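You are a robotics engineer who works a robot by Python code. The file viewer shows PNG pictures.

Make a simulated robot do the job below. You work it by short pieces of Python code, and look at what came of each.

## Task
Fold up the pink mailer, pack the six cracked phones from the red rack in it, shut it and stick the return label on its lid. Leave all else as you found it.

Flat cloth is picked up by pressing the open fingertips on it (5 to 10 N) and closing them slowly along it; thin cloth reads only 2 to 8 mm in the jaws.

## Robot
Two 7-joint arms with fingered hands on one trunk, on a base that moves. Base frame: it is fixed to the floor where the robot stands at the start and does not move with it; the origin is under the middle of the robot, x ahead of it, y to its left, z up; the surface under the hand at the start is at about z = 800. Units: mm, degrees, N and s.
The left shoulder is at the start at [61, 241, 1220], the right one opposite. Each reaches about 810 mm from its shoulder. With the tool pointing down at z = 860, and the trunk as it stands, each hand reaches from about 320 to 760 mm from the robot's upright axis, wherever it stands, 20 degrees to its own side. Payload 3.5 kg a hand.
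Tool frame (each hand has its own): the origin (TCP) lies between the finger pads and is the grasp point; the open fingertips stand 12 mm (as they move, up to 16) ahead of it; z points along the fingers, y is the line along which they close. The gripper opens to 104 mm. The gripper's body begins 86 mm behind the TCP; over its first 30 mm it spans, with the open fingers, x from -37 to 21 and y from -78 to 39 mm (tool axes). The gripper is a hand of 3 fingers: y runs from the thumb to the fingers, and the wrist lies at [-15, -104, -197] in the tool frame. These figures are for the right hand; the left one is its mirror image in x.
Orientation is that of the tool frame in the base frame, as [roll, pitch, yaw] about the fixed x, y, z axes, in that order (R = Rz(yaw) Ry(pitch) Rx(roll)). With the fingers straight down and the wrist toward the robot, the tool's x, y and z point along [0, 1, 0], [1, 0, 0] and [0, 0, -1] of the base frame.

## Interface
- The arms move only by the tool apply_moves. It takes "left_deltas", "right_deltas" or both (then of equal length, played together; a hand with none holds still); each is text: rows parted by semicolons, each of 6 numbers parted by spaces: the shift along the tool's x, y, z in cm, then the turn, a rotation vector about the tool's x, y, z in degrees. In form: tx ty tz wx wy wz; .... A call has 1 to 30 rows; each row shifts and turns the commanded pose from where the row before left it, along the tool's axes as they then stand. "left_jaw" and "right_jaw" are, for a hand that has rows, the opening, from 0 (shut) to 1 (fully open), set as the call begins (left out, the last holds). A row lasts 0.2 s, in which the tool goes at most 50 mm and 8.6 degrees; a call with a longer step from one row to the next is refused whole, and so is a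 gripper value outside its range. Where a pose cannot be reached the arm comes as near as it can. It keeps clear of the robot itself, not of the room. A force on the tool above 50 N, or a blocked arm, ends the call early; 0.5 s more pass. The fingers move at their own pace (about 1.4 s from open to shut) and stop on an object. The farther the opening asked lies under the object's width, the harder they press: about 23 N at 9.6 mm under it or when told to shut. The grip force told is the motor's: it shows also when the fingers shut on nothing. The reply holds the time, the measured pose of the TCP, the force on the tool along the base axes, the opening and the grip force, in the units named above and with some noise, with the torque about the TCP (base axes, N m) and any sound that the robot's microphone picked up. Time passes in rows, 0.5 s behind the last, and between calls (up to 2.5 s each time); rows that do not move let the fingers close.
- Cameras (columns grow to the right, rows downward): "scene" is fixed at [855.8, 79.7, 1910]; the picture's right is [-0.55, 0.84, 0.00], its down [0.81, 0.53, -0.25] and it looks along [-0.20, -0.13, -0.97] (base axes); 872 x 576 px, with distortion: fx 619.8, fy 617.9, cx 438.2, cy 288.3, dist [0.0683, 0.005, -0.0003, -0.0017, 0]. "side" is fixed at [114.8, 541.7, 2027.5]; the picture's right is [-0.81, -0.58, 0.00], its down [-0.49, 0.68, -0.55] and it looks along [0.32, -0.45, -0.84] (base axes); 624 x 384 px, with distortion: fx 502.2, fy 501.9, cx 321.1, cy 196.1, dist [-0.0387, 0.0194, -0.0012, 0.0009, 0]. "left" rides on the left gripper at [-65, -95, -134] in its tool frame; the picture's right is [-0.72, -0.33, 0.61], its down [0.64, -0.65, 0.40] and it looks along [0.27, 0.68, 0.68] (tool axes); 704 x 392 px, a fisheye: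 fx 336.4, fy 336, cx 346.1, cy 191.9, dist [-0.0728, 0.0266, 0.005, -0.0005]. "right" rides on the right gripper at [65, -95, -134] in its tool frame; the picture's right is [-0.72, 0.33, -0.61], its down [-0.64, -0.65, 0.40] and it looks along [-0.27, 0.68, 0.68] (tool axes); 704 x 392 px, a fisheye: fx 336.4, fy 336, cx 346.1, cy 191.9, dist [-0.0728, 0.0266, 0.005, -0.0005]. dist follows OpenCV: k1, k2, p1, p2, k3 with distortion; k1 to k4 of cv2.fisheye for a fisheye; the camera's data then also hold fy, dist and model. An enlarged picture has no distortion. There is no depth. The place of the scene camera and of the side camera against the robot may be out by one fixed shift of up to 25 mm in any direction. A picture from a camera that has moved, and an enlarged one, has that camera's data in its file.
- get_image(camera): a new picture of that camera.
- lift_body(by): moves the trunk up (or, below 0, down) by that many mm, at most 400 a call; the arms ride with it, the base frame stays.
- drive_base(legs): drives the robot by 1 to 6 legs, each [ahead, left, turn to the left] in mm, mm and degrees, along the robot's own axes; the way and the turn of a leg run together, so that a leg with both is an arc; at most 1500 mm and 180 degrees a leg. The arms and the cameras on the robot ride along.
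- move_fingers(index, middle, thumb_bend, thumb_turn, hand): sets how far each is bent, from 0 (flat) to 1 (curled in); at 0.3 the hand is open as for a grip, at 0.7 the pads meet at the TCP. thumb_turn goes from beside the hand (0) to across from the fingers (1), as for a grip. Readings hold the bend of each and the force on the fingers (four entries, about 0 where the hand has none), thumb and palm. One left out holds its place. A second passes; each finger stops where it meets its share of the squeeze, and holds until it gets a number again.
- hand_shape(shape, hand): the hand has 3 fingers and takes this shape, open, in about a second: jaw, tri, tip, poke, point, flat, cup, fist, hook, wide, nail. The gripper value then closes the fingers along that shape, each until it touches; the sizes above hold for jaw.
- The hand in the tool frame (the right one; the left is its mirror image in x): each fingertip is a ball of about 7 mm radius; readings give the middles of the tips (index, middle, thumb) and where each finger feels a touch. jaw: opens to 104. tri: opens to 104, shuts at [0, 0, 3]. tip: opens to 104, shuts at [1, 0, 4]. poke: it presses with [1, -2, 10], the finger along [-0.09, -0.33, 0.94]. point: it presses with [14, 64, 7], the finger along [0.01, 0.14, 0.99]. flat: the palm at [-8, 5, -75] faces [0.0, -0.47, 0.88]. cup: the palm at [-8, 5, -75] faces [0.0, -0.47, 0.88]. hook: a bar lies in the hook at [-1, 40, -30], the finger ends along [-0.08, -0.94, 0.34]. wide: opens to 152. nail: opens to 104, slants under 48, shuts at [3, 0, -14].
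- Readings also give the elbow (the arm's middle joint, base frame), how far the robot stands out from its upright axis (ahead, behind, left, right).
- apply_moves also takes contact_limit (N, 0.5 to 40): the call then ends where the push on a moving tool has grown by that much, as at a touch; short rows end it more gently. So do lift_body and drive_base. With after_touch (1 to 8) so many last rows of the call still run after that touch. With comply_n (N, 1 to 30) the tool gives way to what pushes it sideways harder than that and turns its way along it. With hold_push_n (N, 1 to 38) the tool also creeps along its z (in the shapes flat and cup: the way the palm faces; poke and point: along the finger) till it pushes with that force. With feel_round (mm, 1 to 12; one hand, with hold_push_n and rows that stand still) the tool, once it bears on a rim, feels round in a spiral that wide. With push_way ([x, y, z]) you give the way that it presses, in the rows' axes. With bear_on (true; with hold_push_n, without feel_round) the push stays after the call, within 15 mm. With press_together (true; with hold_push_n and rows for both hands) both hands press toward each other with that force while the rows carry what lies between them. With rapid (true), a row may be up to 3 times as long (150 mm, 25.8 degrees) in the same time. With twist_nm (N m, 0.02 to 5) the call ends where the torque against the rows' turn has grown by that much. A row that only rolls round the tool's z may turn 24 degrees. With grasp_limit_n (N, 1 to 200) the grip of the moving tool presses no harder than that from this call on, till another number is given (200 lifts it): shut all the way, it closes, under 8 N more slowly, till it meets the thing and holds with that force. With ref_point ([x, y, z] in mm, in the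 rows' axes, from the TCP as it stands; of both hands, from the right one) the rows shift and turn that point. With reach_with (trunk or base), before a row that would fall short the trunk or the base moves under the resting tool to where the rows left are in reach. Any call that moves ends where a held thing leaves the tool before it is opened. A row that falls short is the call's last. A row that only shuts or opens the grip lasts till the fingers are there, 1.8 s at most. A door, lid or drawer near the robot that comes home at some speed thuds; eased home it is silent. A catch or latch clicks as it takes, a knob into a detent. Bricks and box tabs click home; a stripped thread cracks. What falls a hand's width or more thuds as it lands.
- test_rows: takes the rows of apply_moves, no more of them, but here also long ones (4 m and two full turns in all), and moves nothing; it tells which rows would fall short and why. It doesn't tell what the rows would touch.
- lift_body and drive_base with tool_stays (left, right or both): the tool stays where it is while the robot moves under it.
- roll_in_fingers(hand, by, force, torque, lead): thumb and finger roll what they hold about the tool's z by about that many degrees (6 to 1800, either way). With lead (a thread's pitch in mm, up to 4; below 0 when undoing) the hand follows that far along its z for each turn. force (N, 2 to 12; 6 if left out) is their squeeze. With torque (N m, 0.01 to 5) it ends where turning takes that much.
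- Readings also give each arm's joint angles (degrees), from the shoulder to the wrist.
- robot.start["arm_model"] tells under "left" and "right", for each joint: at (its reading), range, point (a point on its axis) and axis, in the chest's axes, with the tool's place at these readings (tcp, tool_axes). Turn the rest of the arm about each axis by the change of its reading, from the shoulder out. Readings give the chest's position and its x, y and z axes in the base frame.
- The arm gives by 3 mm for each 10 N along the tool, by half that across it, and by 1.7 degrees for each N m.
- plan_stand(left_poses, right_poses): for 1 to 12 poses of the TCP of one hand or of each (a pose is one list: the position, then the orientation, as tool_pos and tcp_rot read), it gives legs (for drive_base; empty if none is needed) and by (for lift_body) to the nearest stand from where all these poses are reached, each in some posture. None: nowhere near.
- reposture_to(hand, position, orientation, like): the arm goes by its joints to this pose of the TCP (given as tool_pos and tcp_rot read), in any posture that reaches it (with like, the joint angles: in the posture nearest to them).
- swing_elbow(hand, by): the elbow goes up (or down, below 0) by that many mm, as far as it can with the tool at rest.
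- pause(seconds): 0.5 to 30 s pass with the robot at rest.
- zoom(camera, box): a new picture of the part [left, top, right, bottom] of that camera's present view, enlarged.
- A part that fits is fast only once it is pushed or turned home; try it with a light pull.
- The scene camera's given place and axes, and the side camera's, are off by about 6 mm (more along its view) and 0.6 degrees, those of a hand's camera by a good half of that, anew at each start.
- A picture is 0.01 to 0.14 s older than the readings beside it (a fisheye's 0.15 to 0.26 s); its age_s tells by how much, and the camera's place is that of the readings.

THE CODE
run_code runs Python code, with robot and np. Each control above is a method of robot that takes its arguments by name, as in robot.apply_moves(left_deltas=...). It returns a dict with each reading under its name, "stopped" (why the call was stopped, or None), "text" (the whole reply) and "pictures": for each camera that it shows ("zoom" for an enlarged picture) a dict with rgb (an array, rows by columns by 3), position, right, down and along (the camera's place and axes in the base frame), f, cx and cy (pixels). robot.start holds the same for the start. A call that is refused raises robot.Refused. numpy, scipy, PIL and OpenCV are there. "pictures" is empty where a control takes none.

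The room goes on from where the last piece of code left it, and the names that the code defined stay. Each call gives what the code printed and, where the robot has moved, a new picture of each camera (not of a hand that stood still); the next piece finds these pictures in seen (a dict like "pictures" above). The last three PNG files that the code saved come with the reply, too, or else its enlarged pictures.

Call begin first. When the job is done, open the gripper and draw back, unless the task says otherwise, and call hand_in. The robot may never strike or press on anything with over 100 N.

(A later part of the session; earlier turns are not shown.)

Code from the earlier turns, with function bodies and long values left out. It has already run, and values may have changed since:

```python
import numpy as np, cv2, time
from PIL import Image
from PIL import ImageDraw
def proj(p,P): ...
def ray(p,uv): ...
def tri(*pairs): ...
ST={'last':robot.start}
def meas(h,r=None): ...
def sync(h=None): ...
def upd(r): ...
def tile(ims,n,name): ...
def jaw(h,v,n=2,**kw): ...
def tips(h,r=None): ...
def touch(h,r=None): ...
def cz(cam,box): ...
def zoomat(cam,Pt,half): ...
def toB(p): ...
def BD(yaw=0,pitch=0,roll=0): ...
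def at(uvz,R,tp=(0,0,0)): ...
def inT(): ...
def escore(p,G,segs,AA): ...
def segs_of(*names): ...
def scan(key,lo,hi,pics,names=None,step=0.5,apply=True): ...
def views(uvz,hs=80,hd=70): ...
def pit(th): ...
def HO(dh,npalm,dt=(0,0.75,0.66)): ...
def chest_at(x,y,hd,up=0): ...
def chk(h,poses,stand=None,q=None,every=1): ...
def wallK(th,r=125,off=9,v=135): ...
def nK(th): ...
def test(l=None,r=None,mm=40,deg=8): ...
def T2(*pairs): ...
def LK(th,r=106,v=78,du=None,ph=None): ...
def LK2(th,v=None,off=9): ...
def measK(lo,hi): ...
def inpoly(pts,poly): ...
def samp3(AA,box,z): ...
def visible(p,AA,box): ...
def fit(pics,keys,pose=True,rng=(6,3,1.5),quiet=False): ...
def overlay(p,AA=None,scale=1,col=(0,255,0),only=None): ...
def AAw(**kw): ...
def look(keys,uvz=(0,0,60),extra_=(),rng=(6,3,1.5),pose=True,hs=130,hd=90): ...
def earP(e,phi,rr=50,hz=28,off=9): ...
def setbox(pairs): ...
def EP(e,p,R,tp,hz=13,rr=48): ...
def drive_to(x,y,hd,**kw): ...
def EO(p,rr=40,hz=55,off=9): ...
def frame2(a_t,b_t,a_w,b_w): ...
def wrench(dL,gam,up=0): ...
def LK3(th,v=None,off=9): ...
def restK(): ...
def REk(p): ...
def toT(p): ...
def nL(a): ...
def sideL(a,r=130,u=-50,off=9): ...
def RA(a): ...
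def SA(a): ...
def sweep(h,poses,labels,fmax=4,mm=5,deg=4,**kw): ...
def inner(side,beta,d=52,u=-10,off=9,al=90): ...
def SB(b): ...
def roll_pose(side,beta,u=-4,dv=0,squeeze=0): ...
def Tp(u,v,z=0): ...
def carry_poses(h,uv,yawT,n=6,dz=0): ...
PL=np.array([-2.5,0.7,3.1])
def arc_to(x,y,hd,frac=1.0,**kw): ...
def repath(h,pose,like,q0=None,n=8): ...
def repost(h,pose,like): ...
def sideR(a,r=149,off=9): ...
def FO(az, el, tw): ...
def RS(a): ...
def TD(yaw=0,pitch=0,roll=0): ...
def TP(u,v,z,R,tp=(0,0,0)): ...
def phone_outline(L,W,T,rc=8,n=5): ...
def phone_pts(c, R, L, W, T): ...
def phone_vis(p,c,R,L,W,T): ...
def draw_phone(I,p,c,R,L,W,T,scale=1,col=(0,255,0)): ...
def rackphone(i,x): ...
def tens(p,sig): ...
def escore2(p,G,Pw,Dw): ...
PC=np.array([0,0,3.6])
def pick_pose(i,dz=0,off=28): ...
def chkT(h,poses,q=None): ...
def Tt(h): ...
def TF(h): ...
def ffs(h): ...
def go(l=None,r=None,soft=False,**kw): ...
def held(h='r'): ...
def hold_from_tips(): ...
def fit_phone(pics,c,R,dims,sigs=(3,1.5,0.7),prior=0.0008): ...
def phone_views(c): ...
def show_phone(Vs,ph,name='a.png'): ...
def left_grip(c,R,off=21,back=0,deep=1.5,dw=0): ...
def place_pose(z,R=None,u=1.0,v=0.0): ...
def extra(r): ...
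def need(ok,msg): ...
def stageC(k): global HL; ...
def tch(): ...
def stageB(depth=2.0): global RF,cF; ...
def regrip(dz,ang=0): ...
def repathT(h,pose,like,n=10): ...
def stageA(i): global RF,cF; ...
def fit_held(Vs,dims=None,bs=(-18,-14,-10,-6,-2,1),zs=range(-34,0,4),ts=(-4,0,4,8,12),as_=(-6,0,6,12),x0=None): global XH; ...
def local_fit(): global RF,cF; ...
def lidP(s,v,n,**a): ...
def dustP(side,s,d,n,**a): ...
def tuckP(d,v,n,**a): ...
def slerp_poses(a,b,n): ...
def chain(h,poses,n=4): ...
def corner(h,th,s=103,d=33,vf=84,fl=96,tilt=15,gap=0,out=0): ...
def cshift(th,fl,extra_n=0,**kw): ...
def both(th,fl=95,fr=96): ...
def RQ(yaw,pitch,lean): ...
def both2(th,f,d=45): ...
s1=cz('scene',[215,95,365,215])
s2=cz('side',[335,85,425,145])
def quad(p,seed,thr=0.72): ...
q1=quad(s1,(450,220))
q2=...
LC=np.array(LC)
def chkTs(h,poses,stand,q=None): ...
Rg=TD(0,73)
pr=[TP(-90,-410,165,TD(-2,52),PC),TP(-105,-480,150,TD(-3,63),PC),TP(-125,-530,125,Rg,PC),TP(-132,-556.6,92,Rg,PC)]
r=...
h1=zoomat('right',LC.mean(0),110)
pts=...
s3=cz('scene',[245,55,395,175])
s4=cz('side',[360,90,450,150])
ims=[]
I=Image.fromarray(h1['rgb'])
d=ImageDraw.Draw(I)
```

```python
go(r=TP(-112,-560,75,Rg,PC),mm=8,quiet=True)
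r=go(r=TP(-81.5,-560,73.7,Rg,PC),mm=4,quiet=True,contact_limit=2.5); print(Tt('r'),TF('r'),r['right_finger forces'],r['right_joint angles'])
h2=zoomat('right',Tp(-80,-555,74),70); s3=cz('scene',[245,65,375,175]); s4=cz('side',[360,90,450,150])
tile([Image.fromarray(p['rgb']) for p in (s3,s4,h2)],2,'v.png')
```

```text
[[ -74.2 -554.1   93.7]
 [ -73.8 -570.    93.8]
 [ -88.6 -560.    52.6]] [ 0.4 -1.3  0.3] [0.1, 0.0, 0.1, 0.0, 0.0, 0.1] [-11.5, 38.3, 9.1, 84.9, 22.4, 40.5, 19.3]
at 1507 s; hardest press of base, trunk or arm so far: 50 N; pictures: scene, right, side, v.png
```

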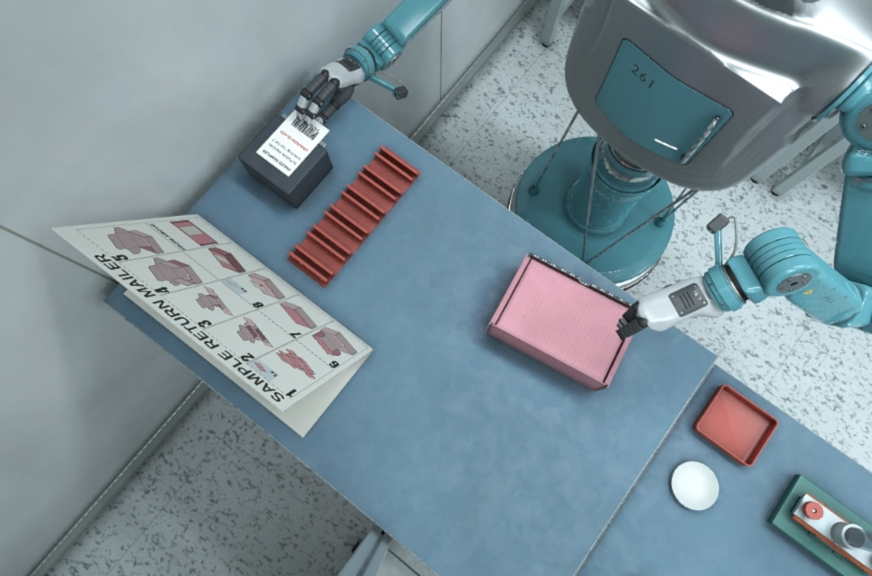

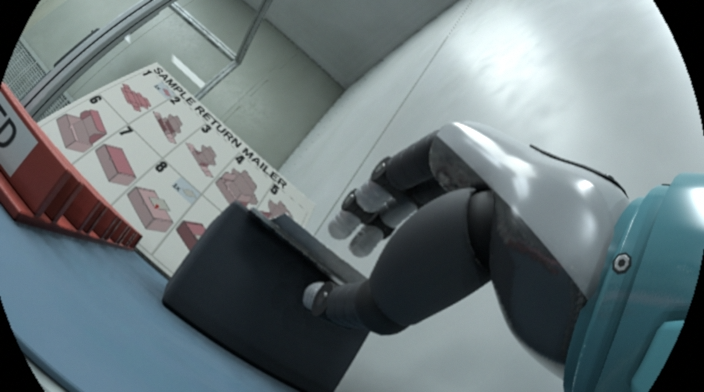

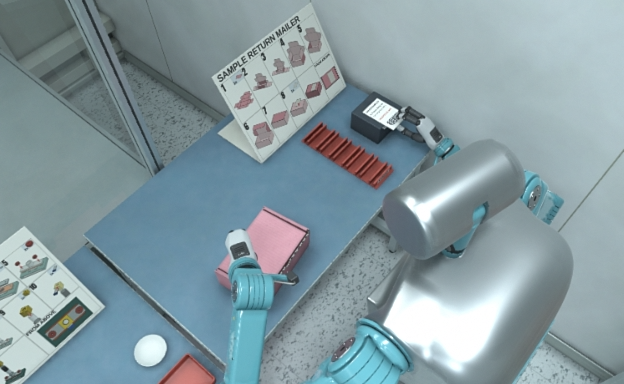

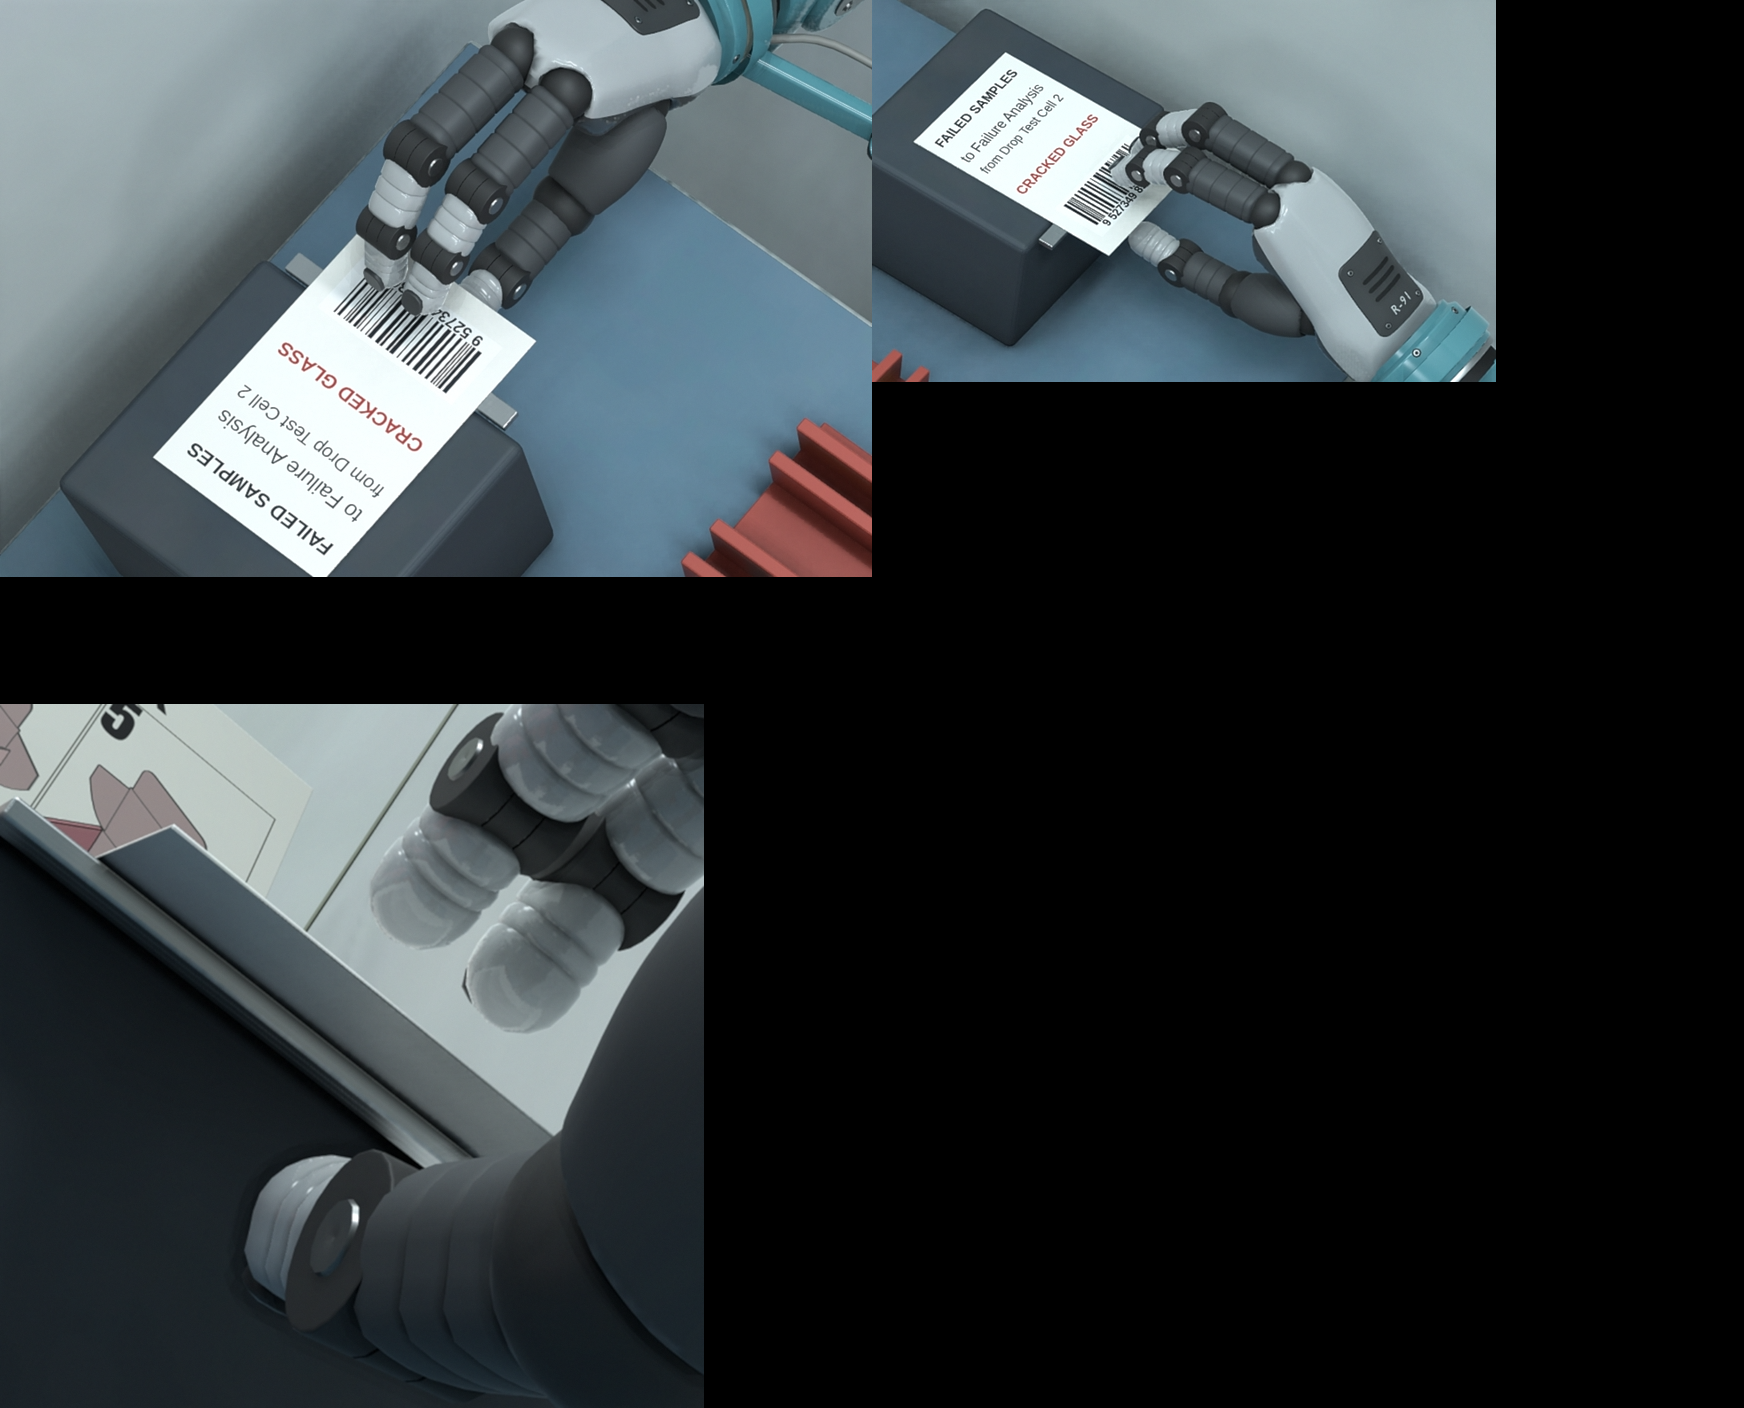

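```python
for uv in [(173,121),(555,430)]:
    o,w=ray(h2,uv); oT=toT(o); wT=toT(o+1000*w)-oT
    for U in (-93,-91): print(uv,U,np.round(oT+wT*(U-oT[0])/wT[0],1))
X,e=tri((h2,(173,121)),(s1,q1[1])); print(toT(X),e)
X,e=tri((h2,(173,121)),(s2,q2[2])); print(toT(X),e)
go(r=TP(-81,-560,74.2,Rg,PC),mm=4,quiet=True)
for v in (0.14,0.07):
    r=jaw('r',v,3,grasp_limit_n=12); print(v,r['right_gripper_width'],Tt('r').tolist(),r['right_finger forces'],TF('r'))
h3=zoomat('right',Tp(-80,-555,74),70); Image.fromarray(h3['rgb']).save('a.png')
```

```text
(173, 121) -93 [ -93.  -520.8   74.3]
(173, 121) -91 [ -91.  -521.2   75. ]
(555, 430) -93 [ -93.  -575.8   74.4]
(555, 430) -91 [ -91.  -576.9   75.1]
[ -94.5 -520.8   74. ] [0.4, 0.4]
[ -91.8 -520.7   74.5] [0.3, 0.3]
0.14 14.8 [[-76.6, -553.2, 86.7], [-76.2, -569.6, 86.8], [-85.7, -559.6, 60.2]] [0.1, 0.1, 0.0, 0.0, 0.0, 0.0] [0.  0.1 0.2]
0.07 8.0 [[-78.2, -553.1, 82.6], [-77.3, -570.2, 83.3], [-85.3, -559.3, 62.0]] [0.0, 0.0, 0.0, 0.0, 0.0, 0.0] [ 0.1 -0.3 -0. ]
at 1510 s; hardest press of base, trunk or arm so far: 50 N; pictures: scene, right, side, a.png
```

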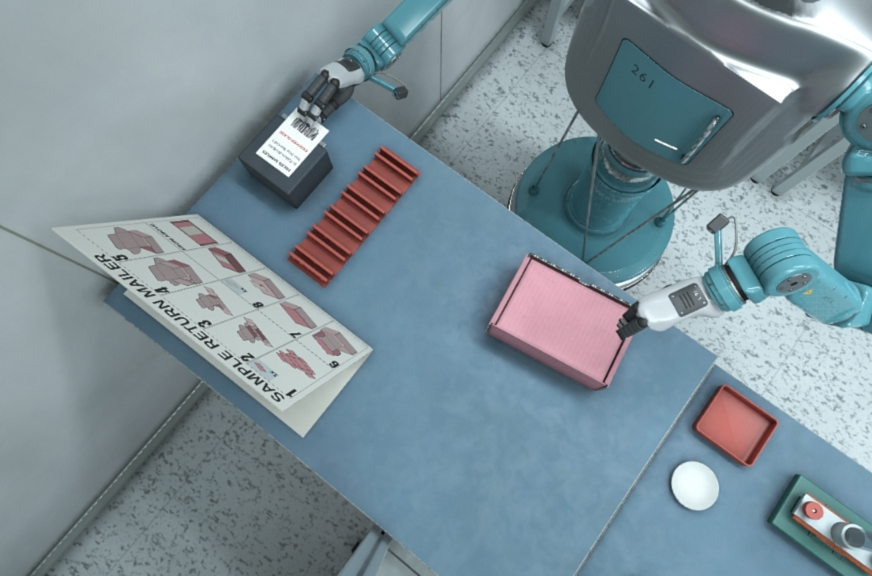

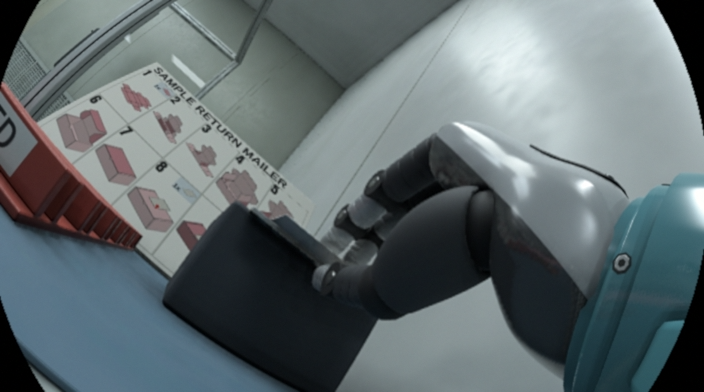

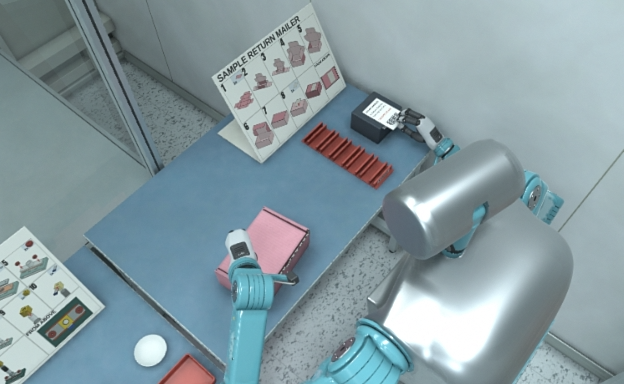

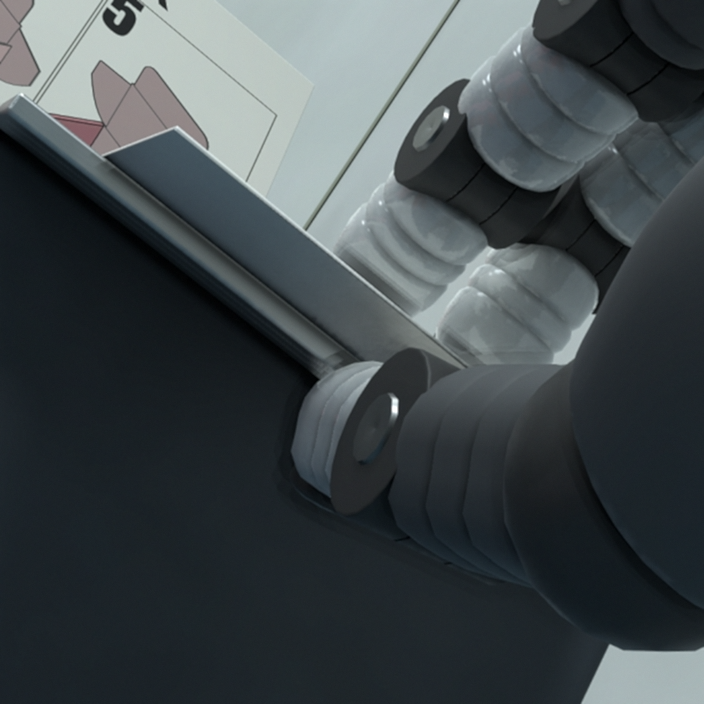

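```python
go(r=TP(-79,-559.5,75.9,Rg,PC),mm=2,quiet=True); print(Tt('r').tolist())
r=jaw('r',0.0,6,grasp_limit_n=12); print(r['right_gripper_width'],r['right_gripper_force'],Tt('r').tolist(),r['right_finger forces'],TF('r'),extra(r))
t=touch('r'); print(None if t is None else [None if x is None else toT(x).tolist() for x in t])
h3=zoomat('right',Tp(-80,-555,74),70); s3=cz('scene',[245,65,375,175]); s4=cz('side',[360,90,450,150])
tile([Image.fromarray(p['rgb']) for p in (s3,s4,h3)],2,'v.png')
```

```text
[[-76.0, -552.1, 84.9], [-75.9, -570.9, 84.9], [-83.8, -560.0, 63.6]]
0.0 12.5 [[-78.3, -553.0, 79.2], [-80.1, -570.1, 80.7], [-84.4, -559.5, 69.8]] [8.6, 2.8, 0.1, 0.0, 9.9, 0.1] [-0.  -0.   0.7] []
[[-79.4, -553.2, 75.7], [-78.9, -570.1, 75.5], [-83.5, -559.3, 74.0]]
at 1513 s; hardest press of base, trunk or arm so far: 50 N; pictures: scene, right, side, v.png
```

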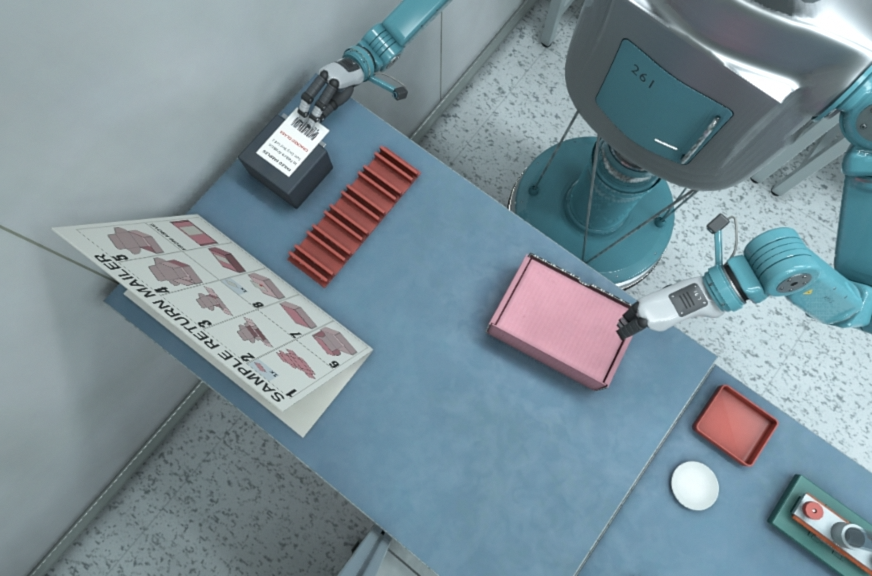

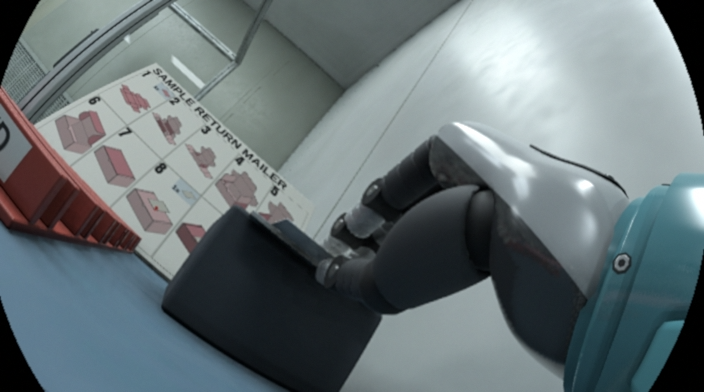

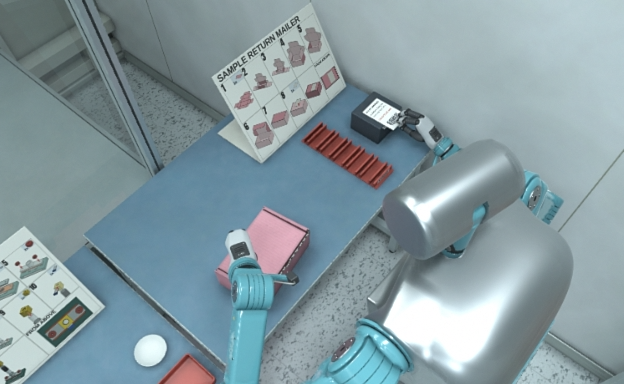

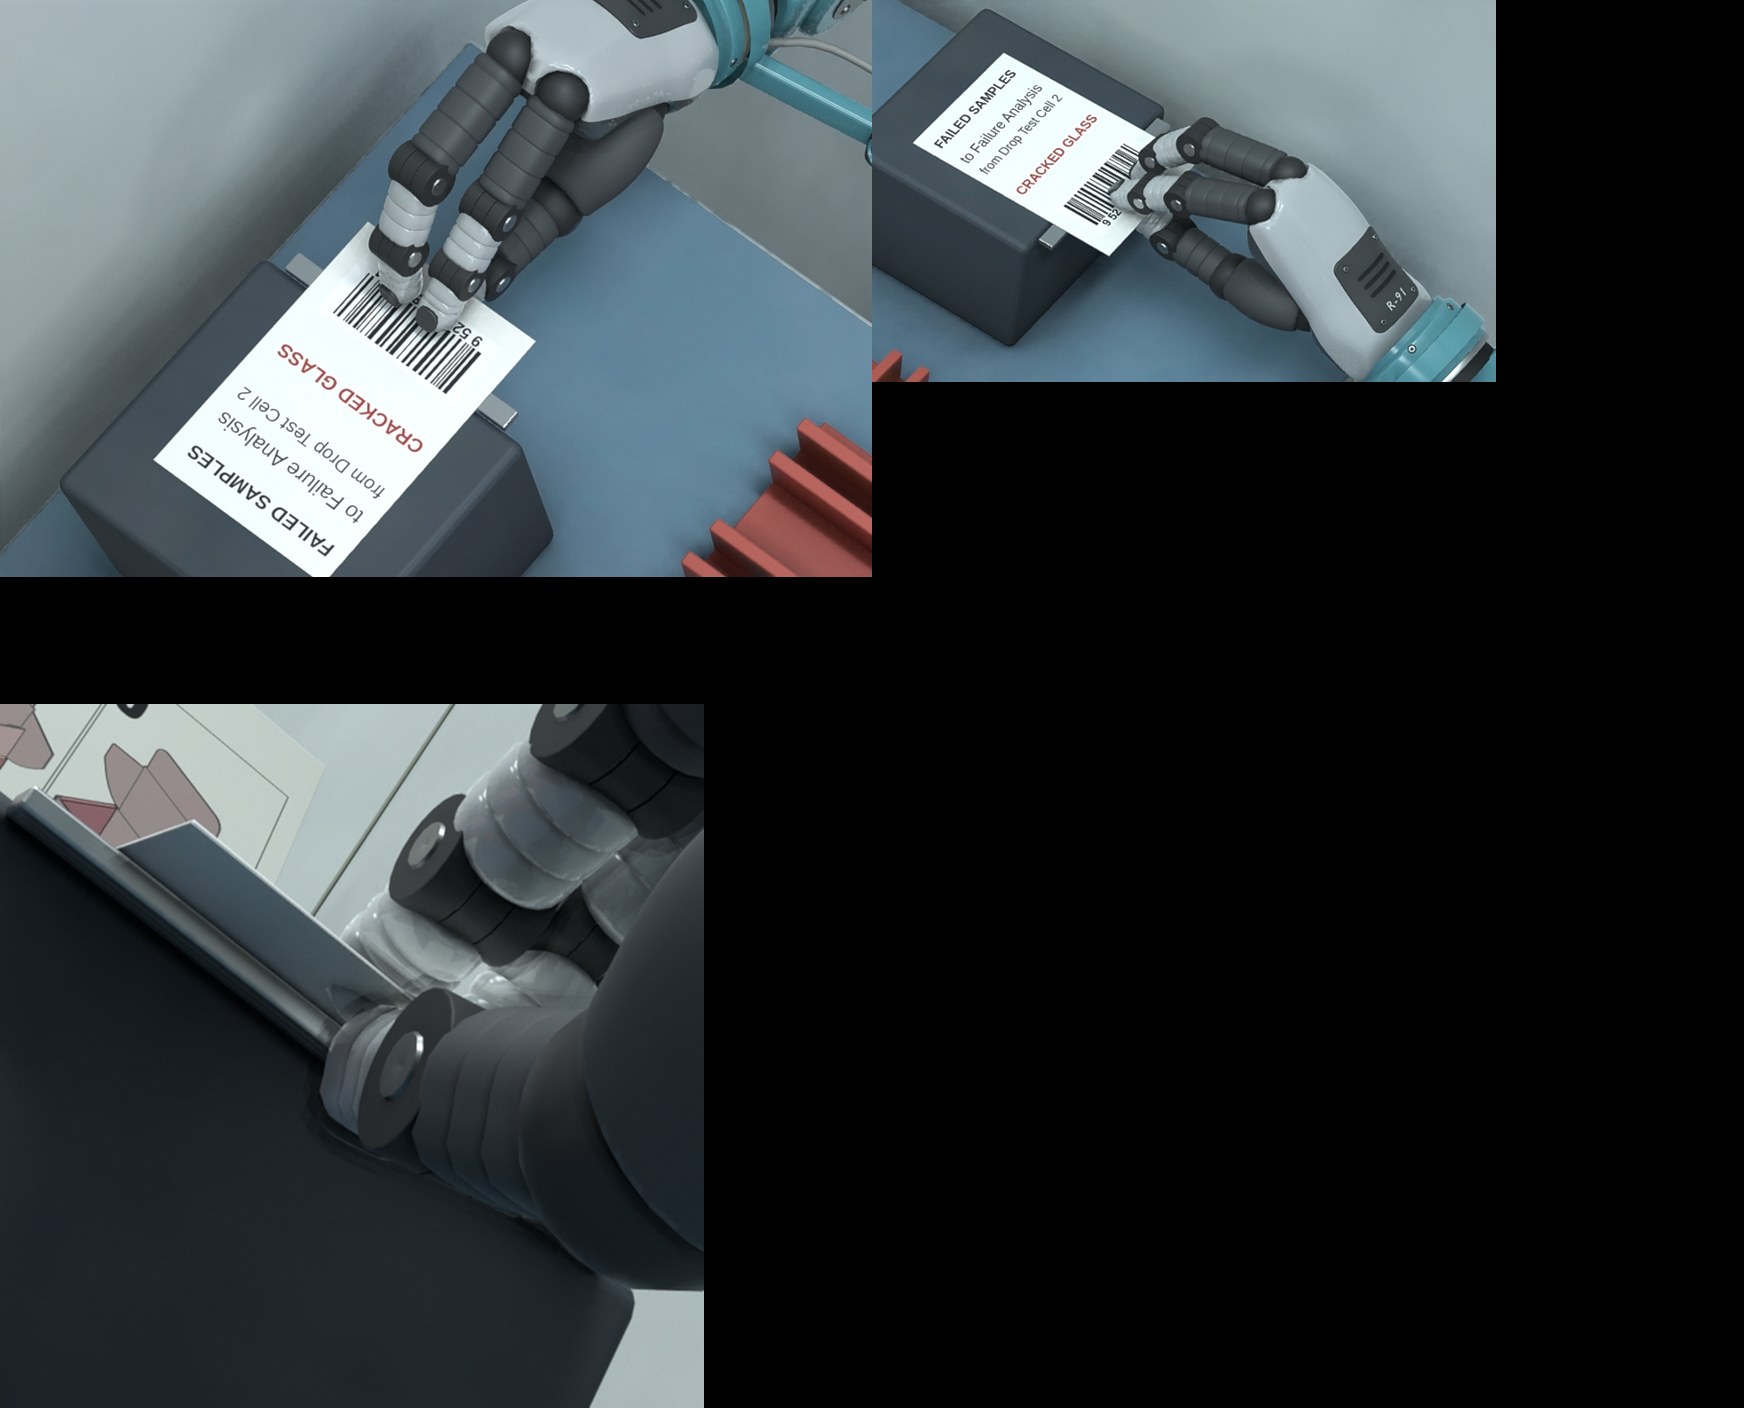

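```python
def lab_views(hc=True):
    c=meas('r')[0]+meas('r')[1]@np.array([0,0,35.])
    V=[zoomat('scene',c,60),zoomat('side',c,36)]+([zoomat('right',c,110)] if hc else [])
    return V
for du,dz in [(-1,2),(-2,4),(-4,7),(-7,11),(-10,16)]:
    r=go(r=TP(-79+du,-559.5,75.9+dz,Rg,PC),mm=2,quiet=True); print(du,dz,TF('r'),r['right_finger forces'],r['right_gripper_width'],extra(r),r['stopped'])
    if np.linalg.norm(TF('r'))>6 or r['stopped']: break
V=lab_views(); tile([Image.fromarray(p['rgb']) for p in V],2,'v.png')
```

```text
-1 2 [-0.3 -0.1 -0.4] [7.9, 2.6, 0.1, 0.0, 10.1, 0.0] 0.0 [] None
-2 4 [ 0.4 -0.1  0.5] [7.6, 2.7, 0.0, 0.1, 9.8, 0.1] 0.0 [] None
-4 7 [-0.6 -0.3  0.7] [7.4, 2.5, 0.0, 0.1, 9.5, 0.0] 0.0 [] None
-7 11 [-0.3 -0.5  0.3] [7.4, 2.5, 0.0, 0.1, 9.5, 0.0] 0.0 [] None
-10 16 [-0.2  0.3  0.1] [7.1, 2.5, 0.0, 0.1, 9.3, 0.0] 0.0 [] None
at 1517 s; hardest press of base, trunk or arm so far: 50 N; pictures: scene, right, side, v.png
```

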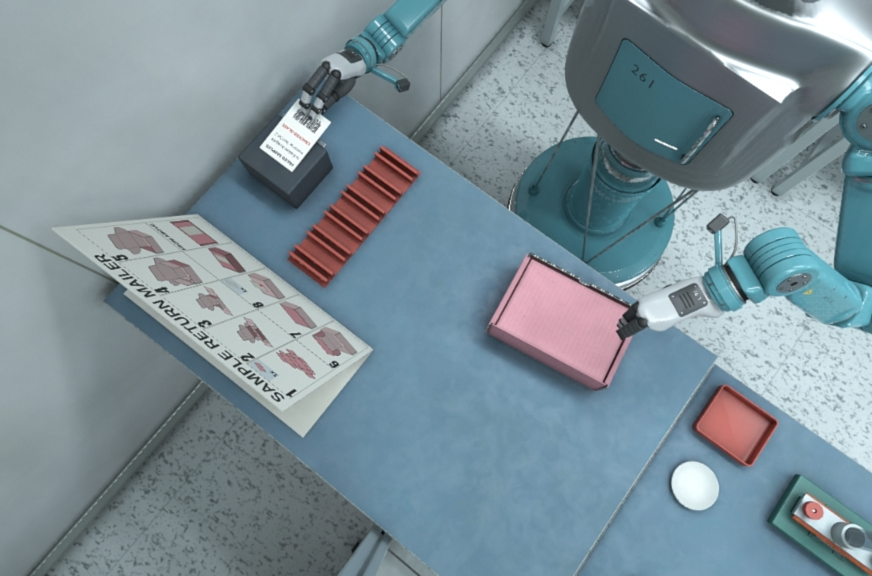

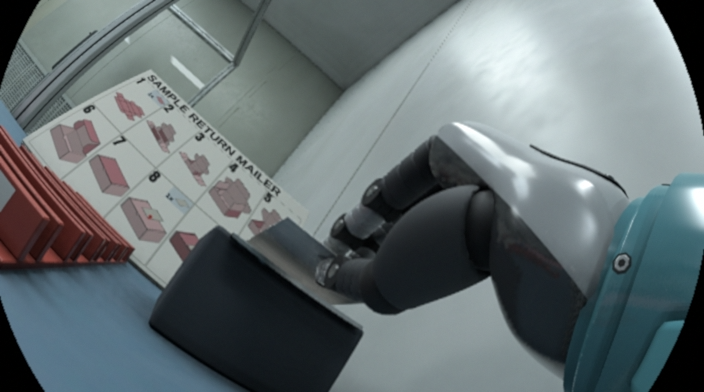

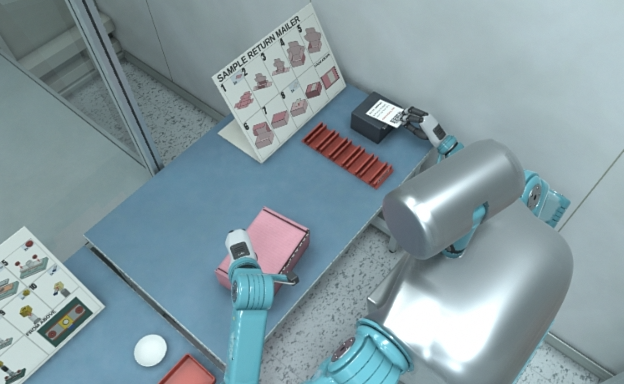

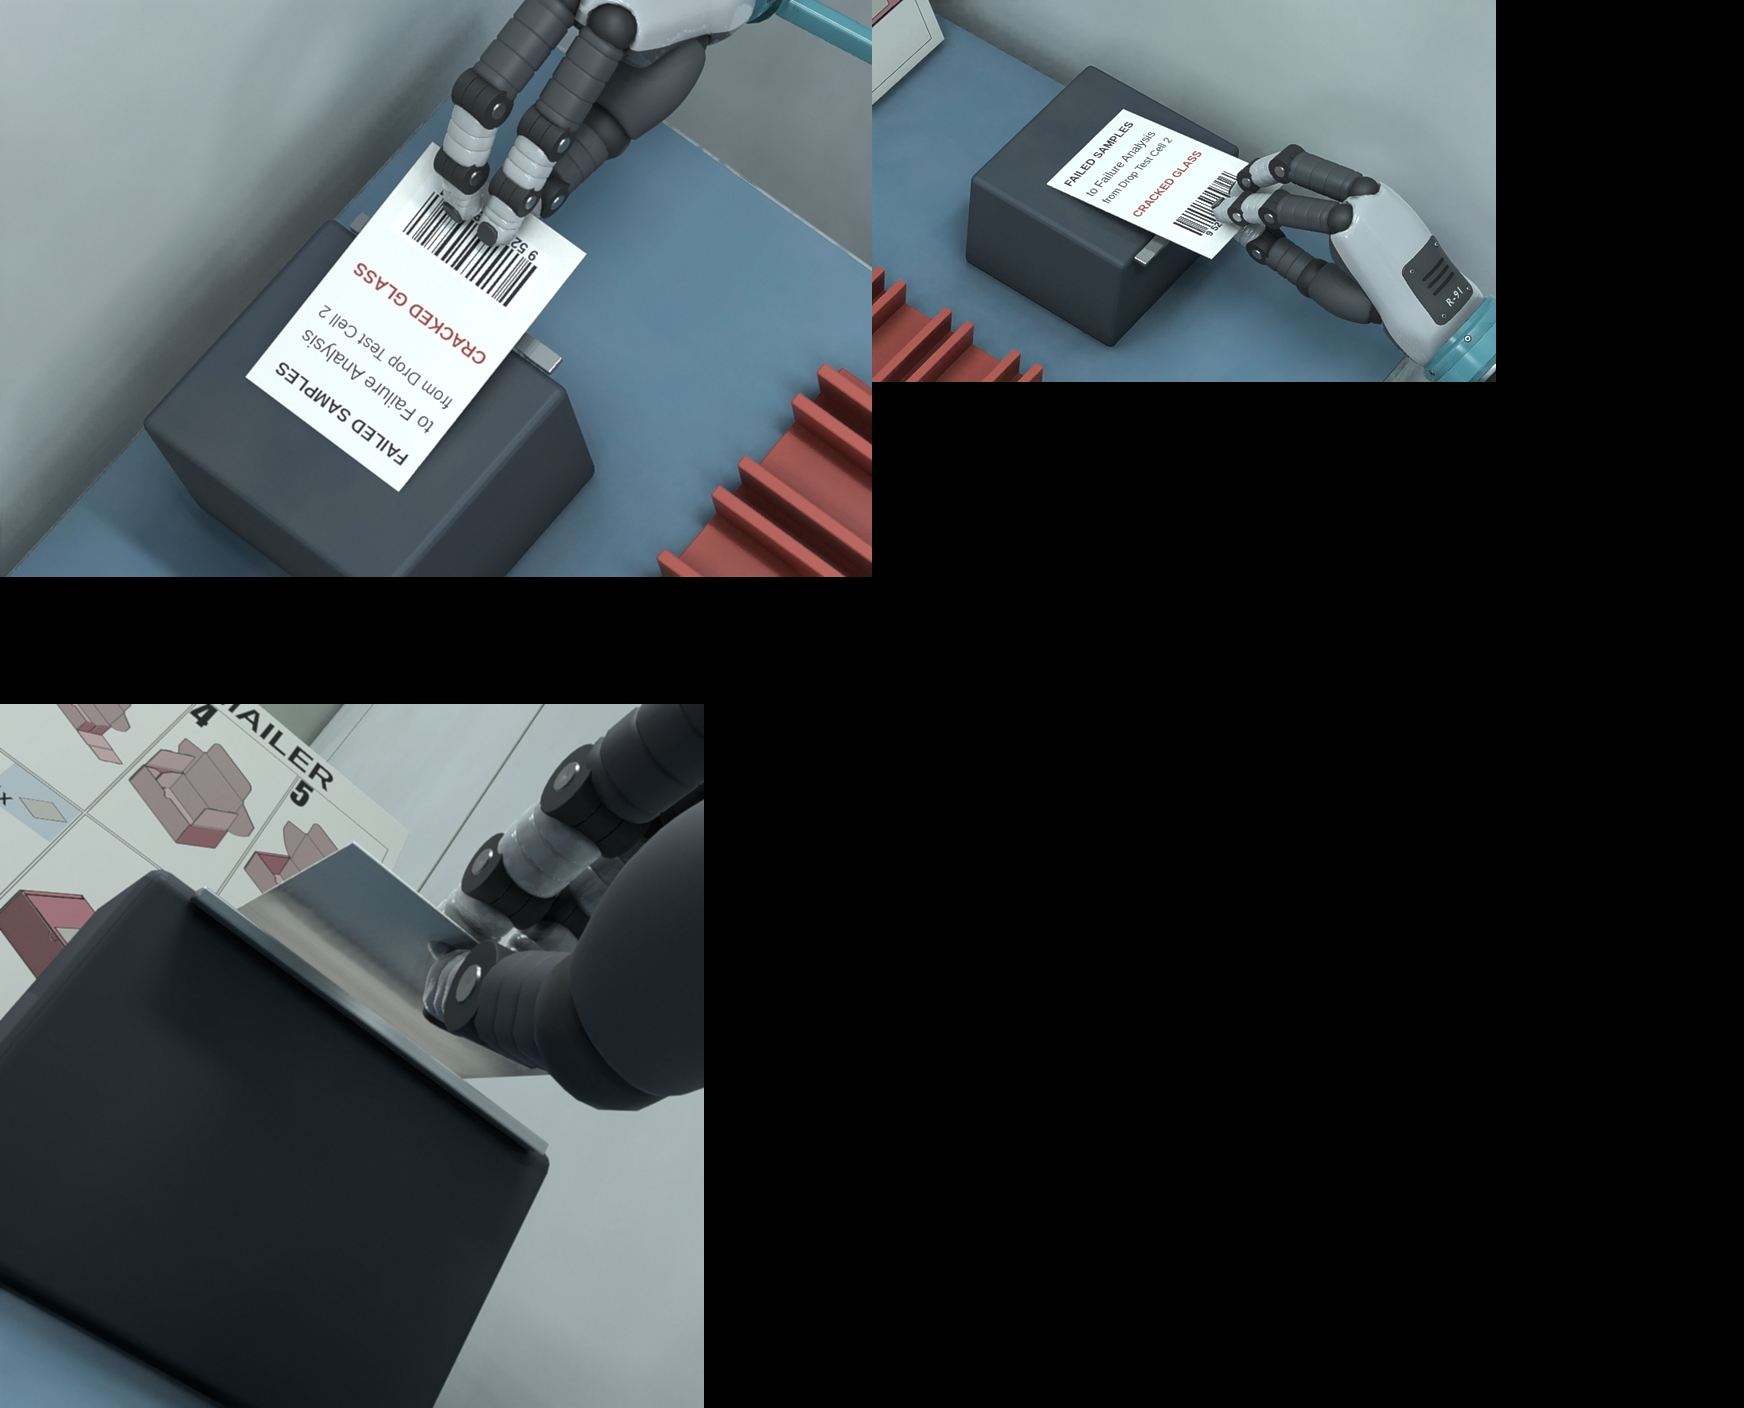

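```python
for du,dz in [(-12,28),(-13,42),(-13,62)]:
    r=go(r=TP(-79+du,-559.5,75.9+dz,Rg,PC),mm=4,quiet=True); print(du,dz,TF('r'),r['right_finger forces'],r['right_gripper_width'],extra(r),r['stopped'])
    if np.linalg.norm(TF('r'))>6 or r['stopped']: break
V=lab_views(); tile([Image.fromarray(p['rgb']) for p in V],2,'v.png'); print(r['right_fingertips'])
```

```text
-12 28 [ 0.6  0.1 -0.6] [6.8, 2.7, 0.1, 0.0, 9.4, 0.1] 0.0 [] None
-13 42 [ 0.3  0.3 -0.4] [6.8, 3.3, 0.0, 0.0, 10.0, 0.1] 0.0 [] None
-13 62 [ 0.6 -0.3 -0.6] [6.7, 3.3, 0.1, 0.0, 10.0, 0.1] 0.0 [] None
[[6.1, 3.8, 4.8], [-10.2, 5.8, 3.4], [0.3, -6.1, 3.0]]
at 1521 s; hardest press of base, trunk or arm so far: 50 N; pictures: scene, right, side, v.png
```

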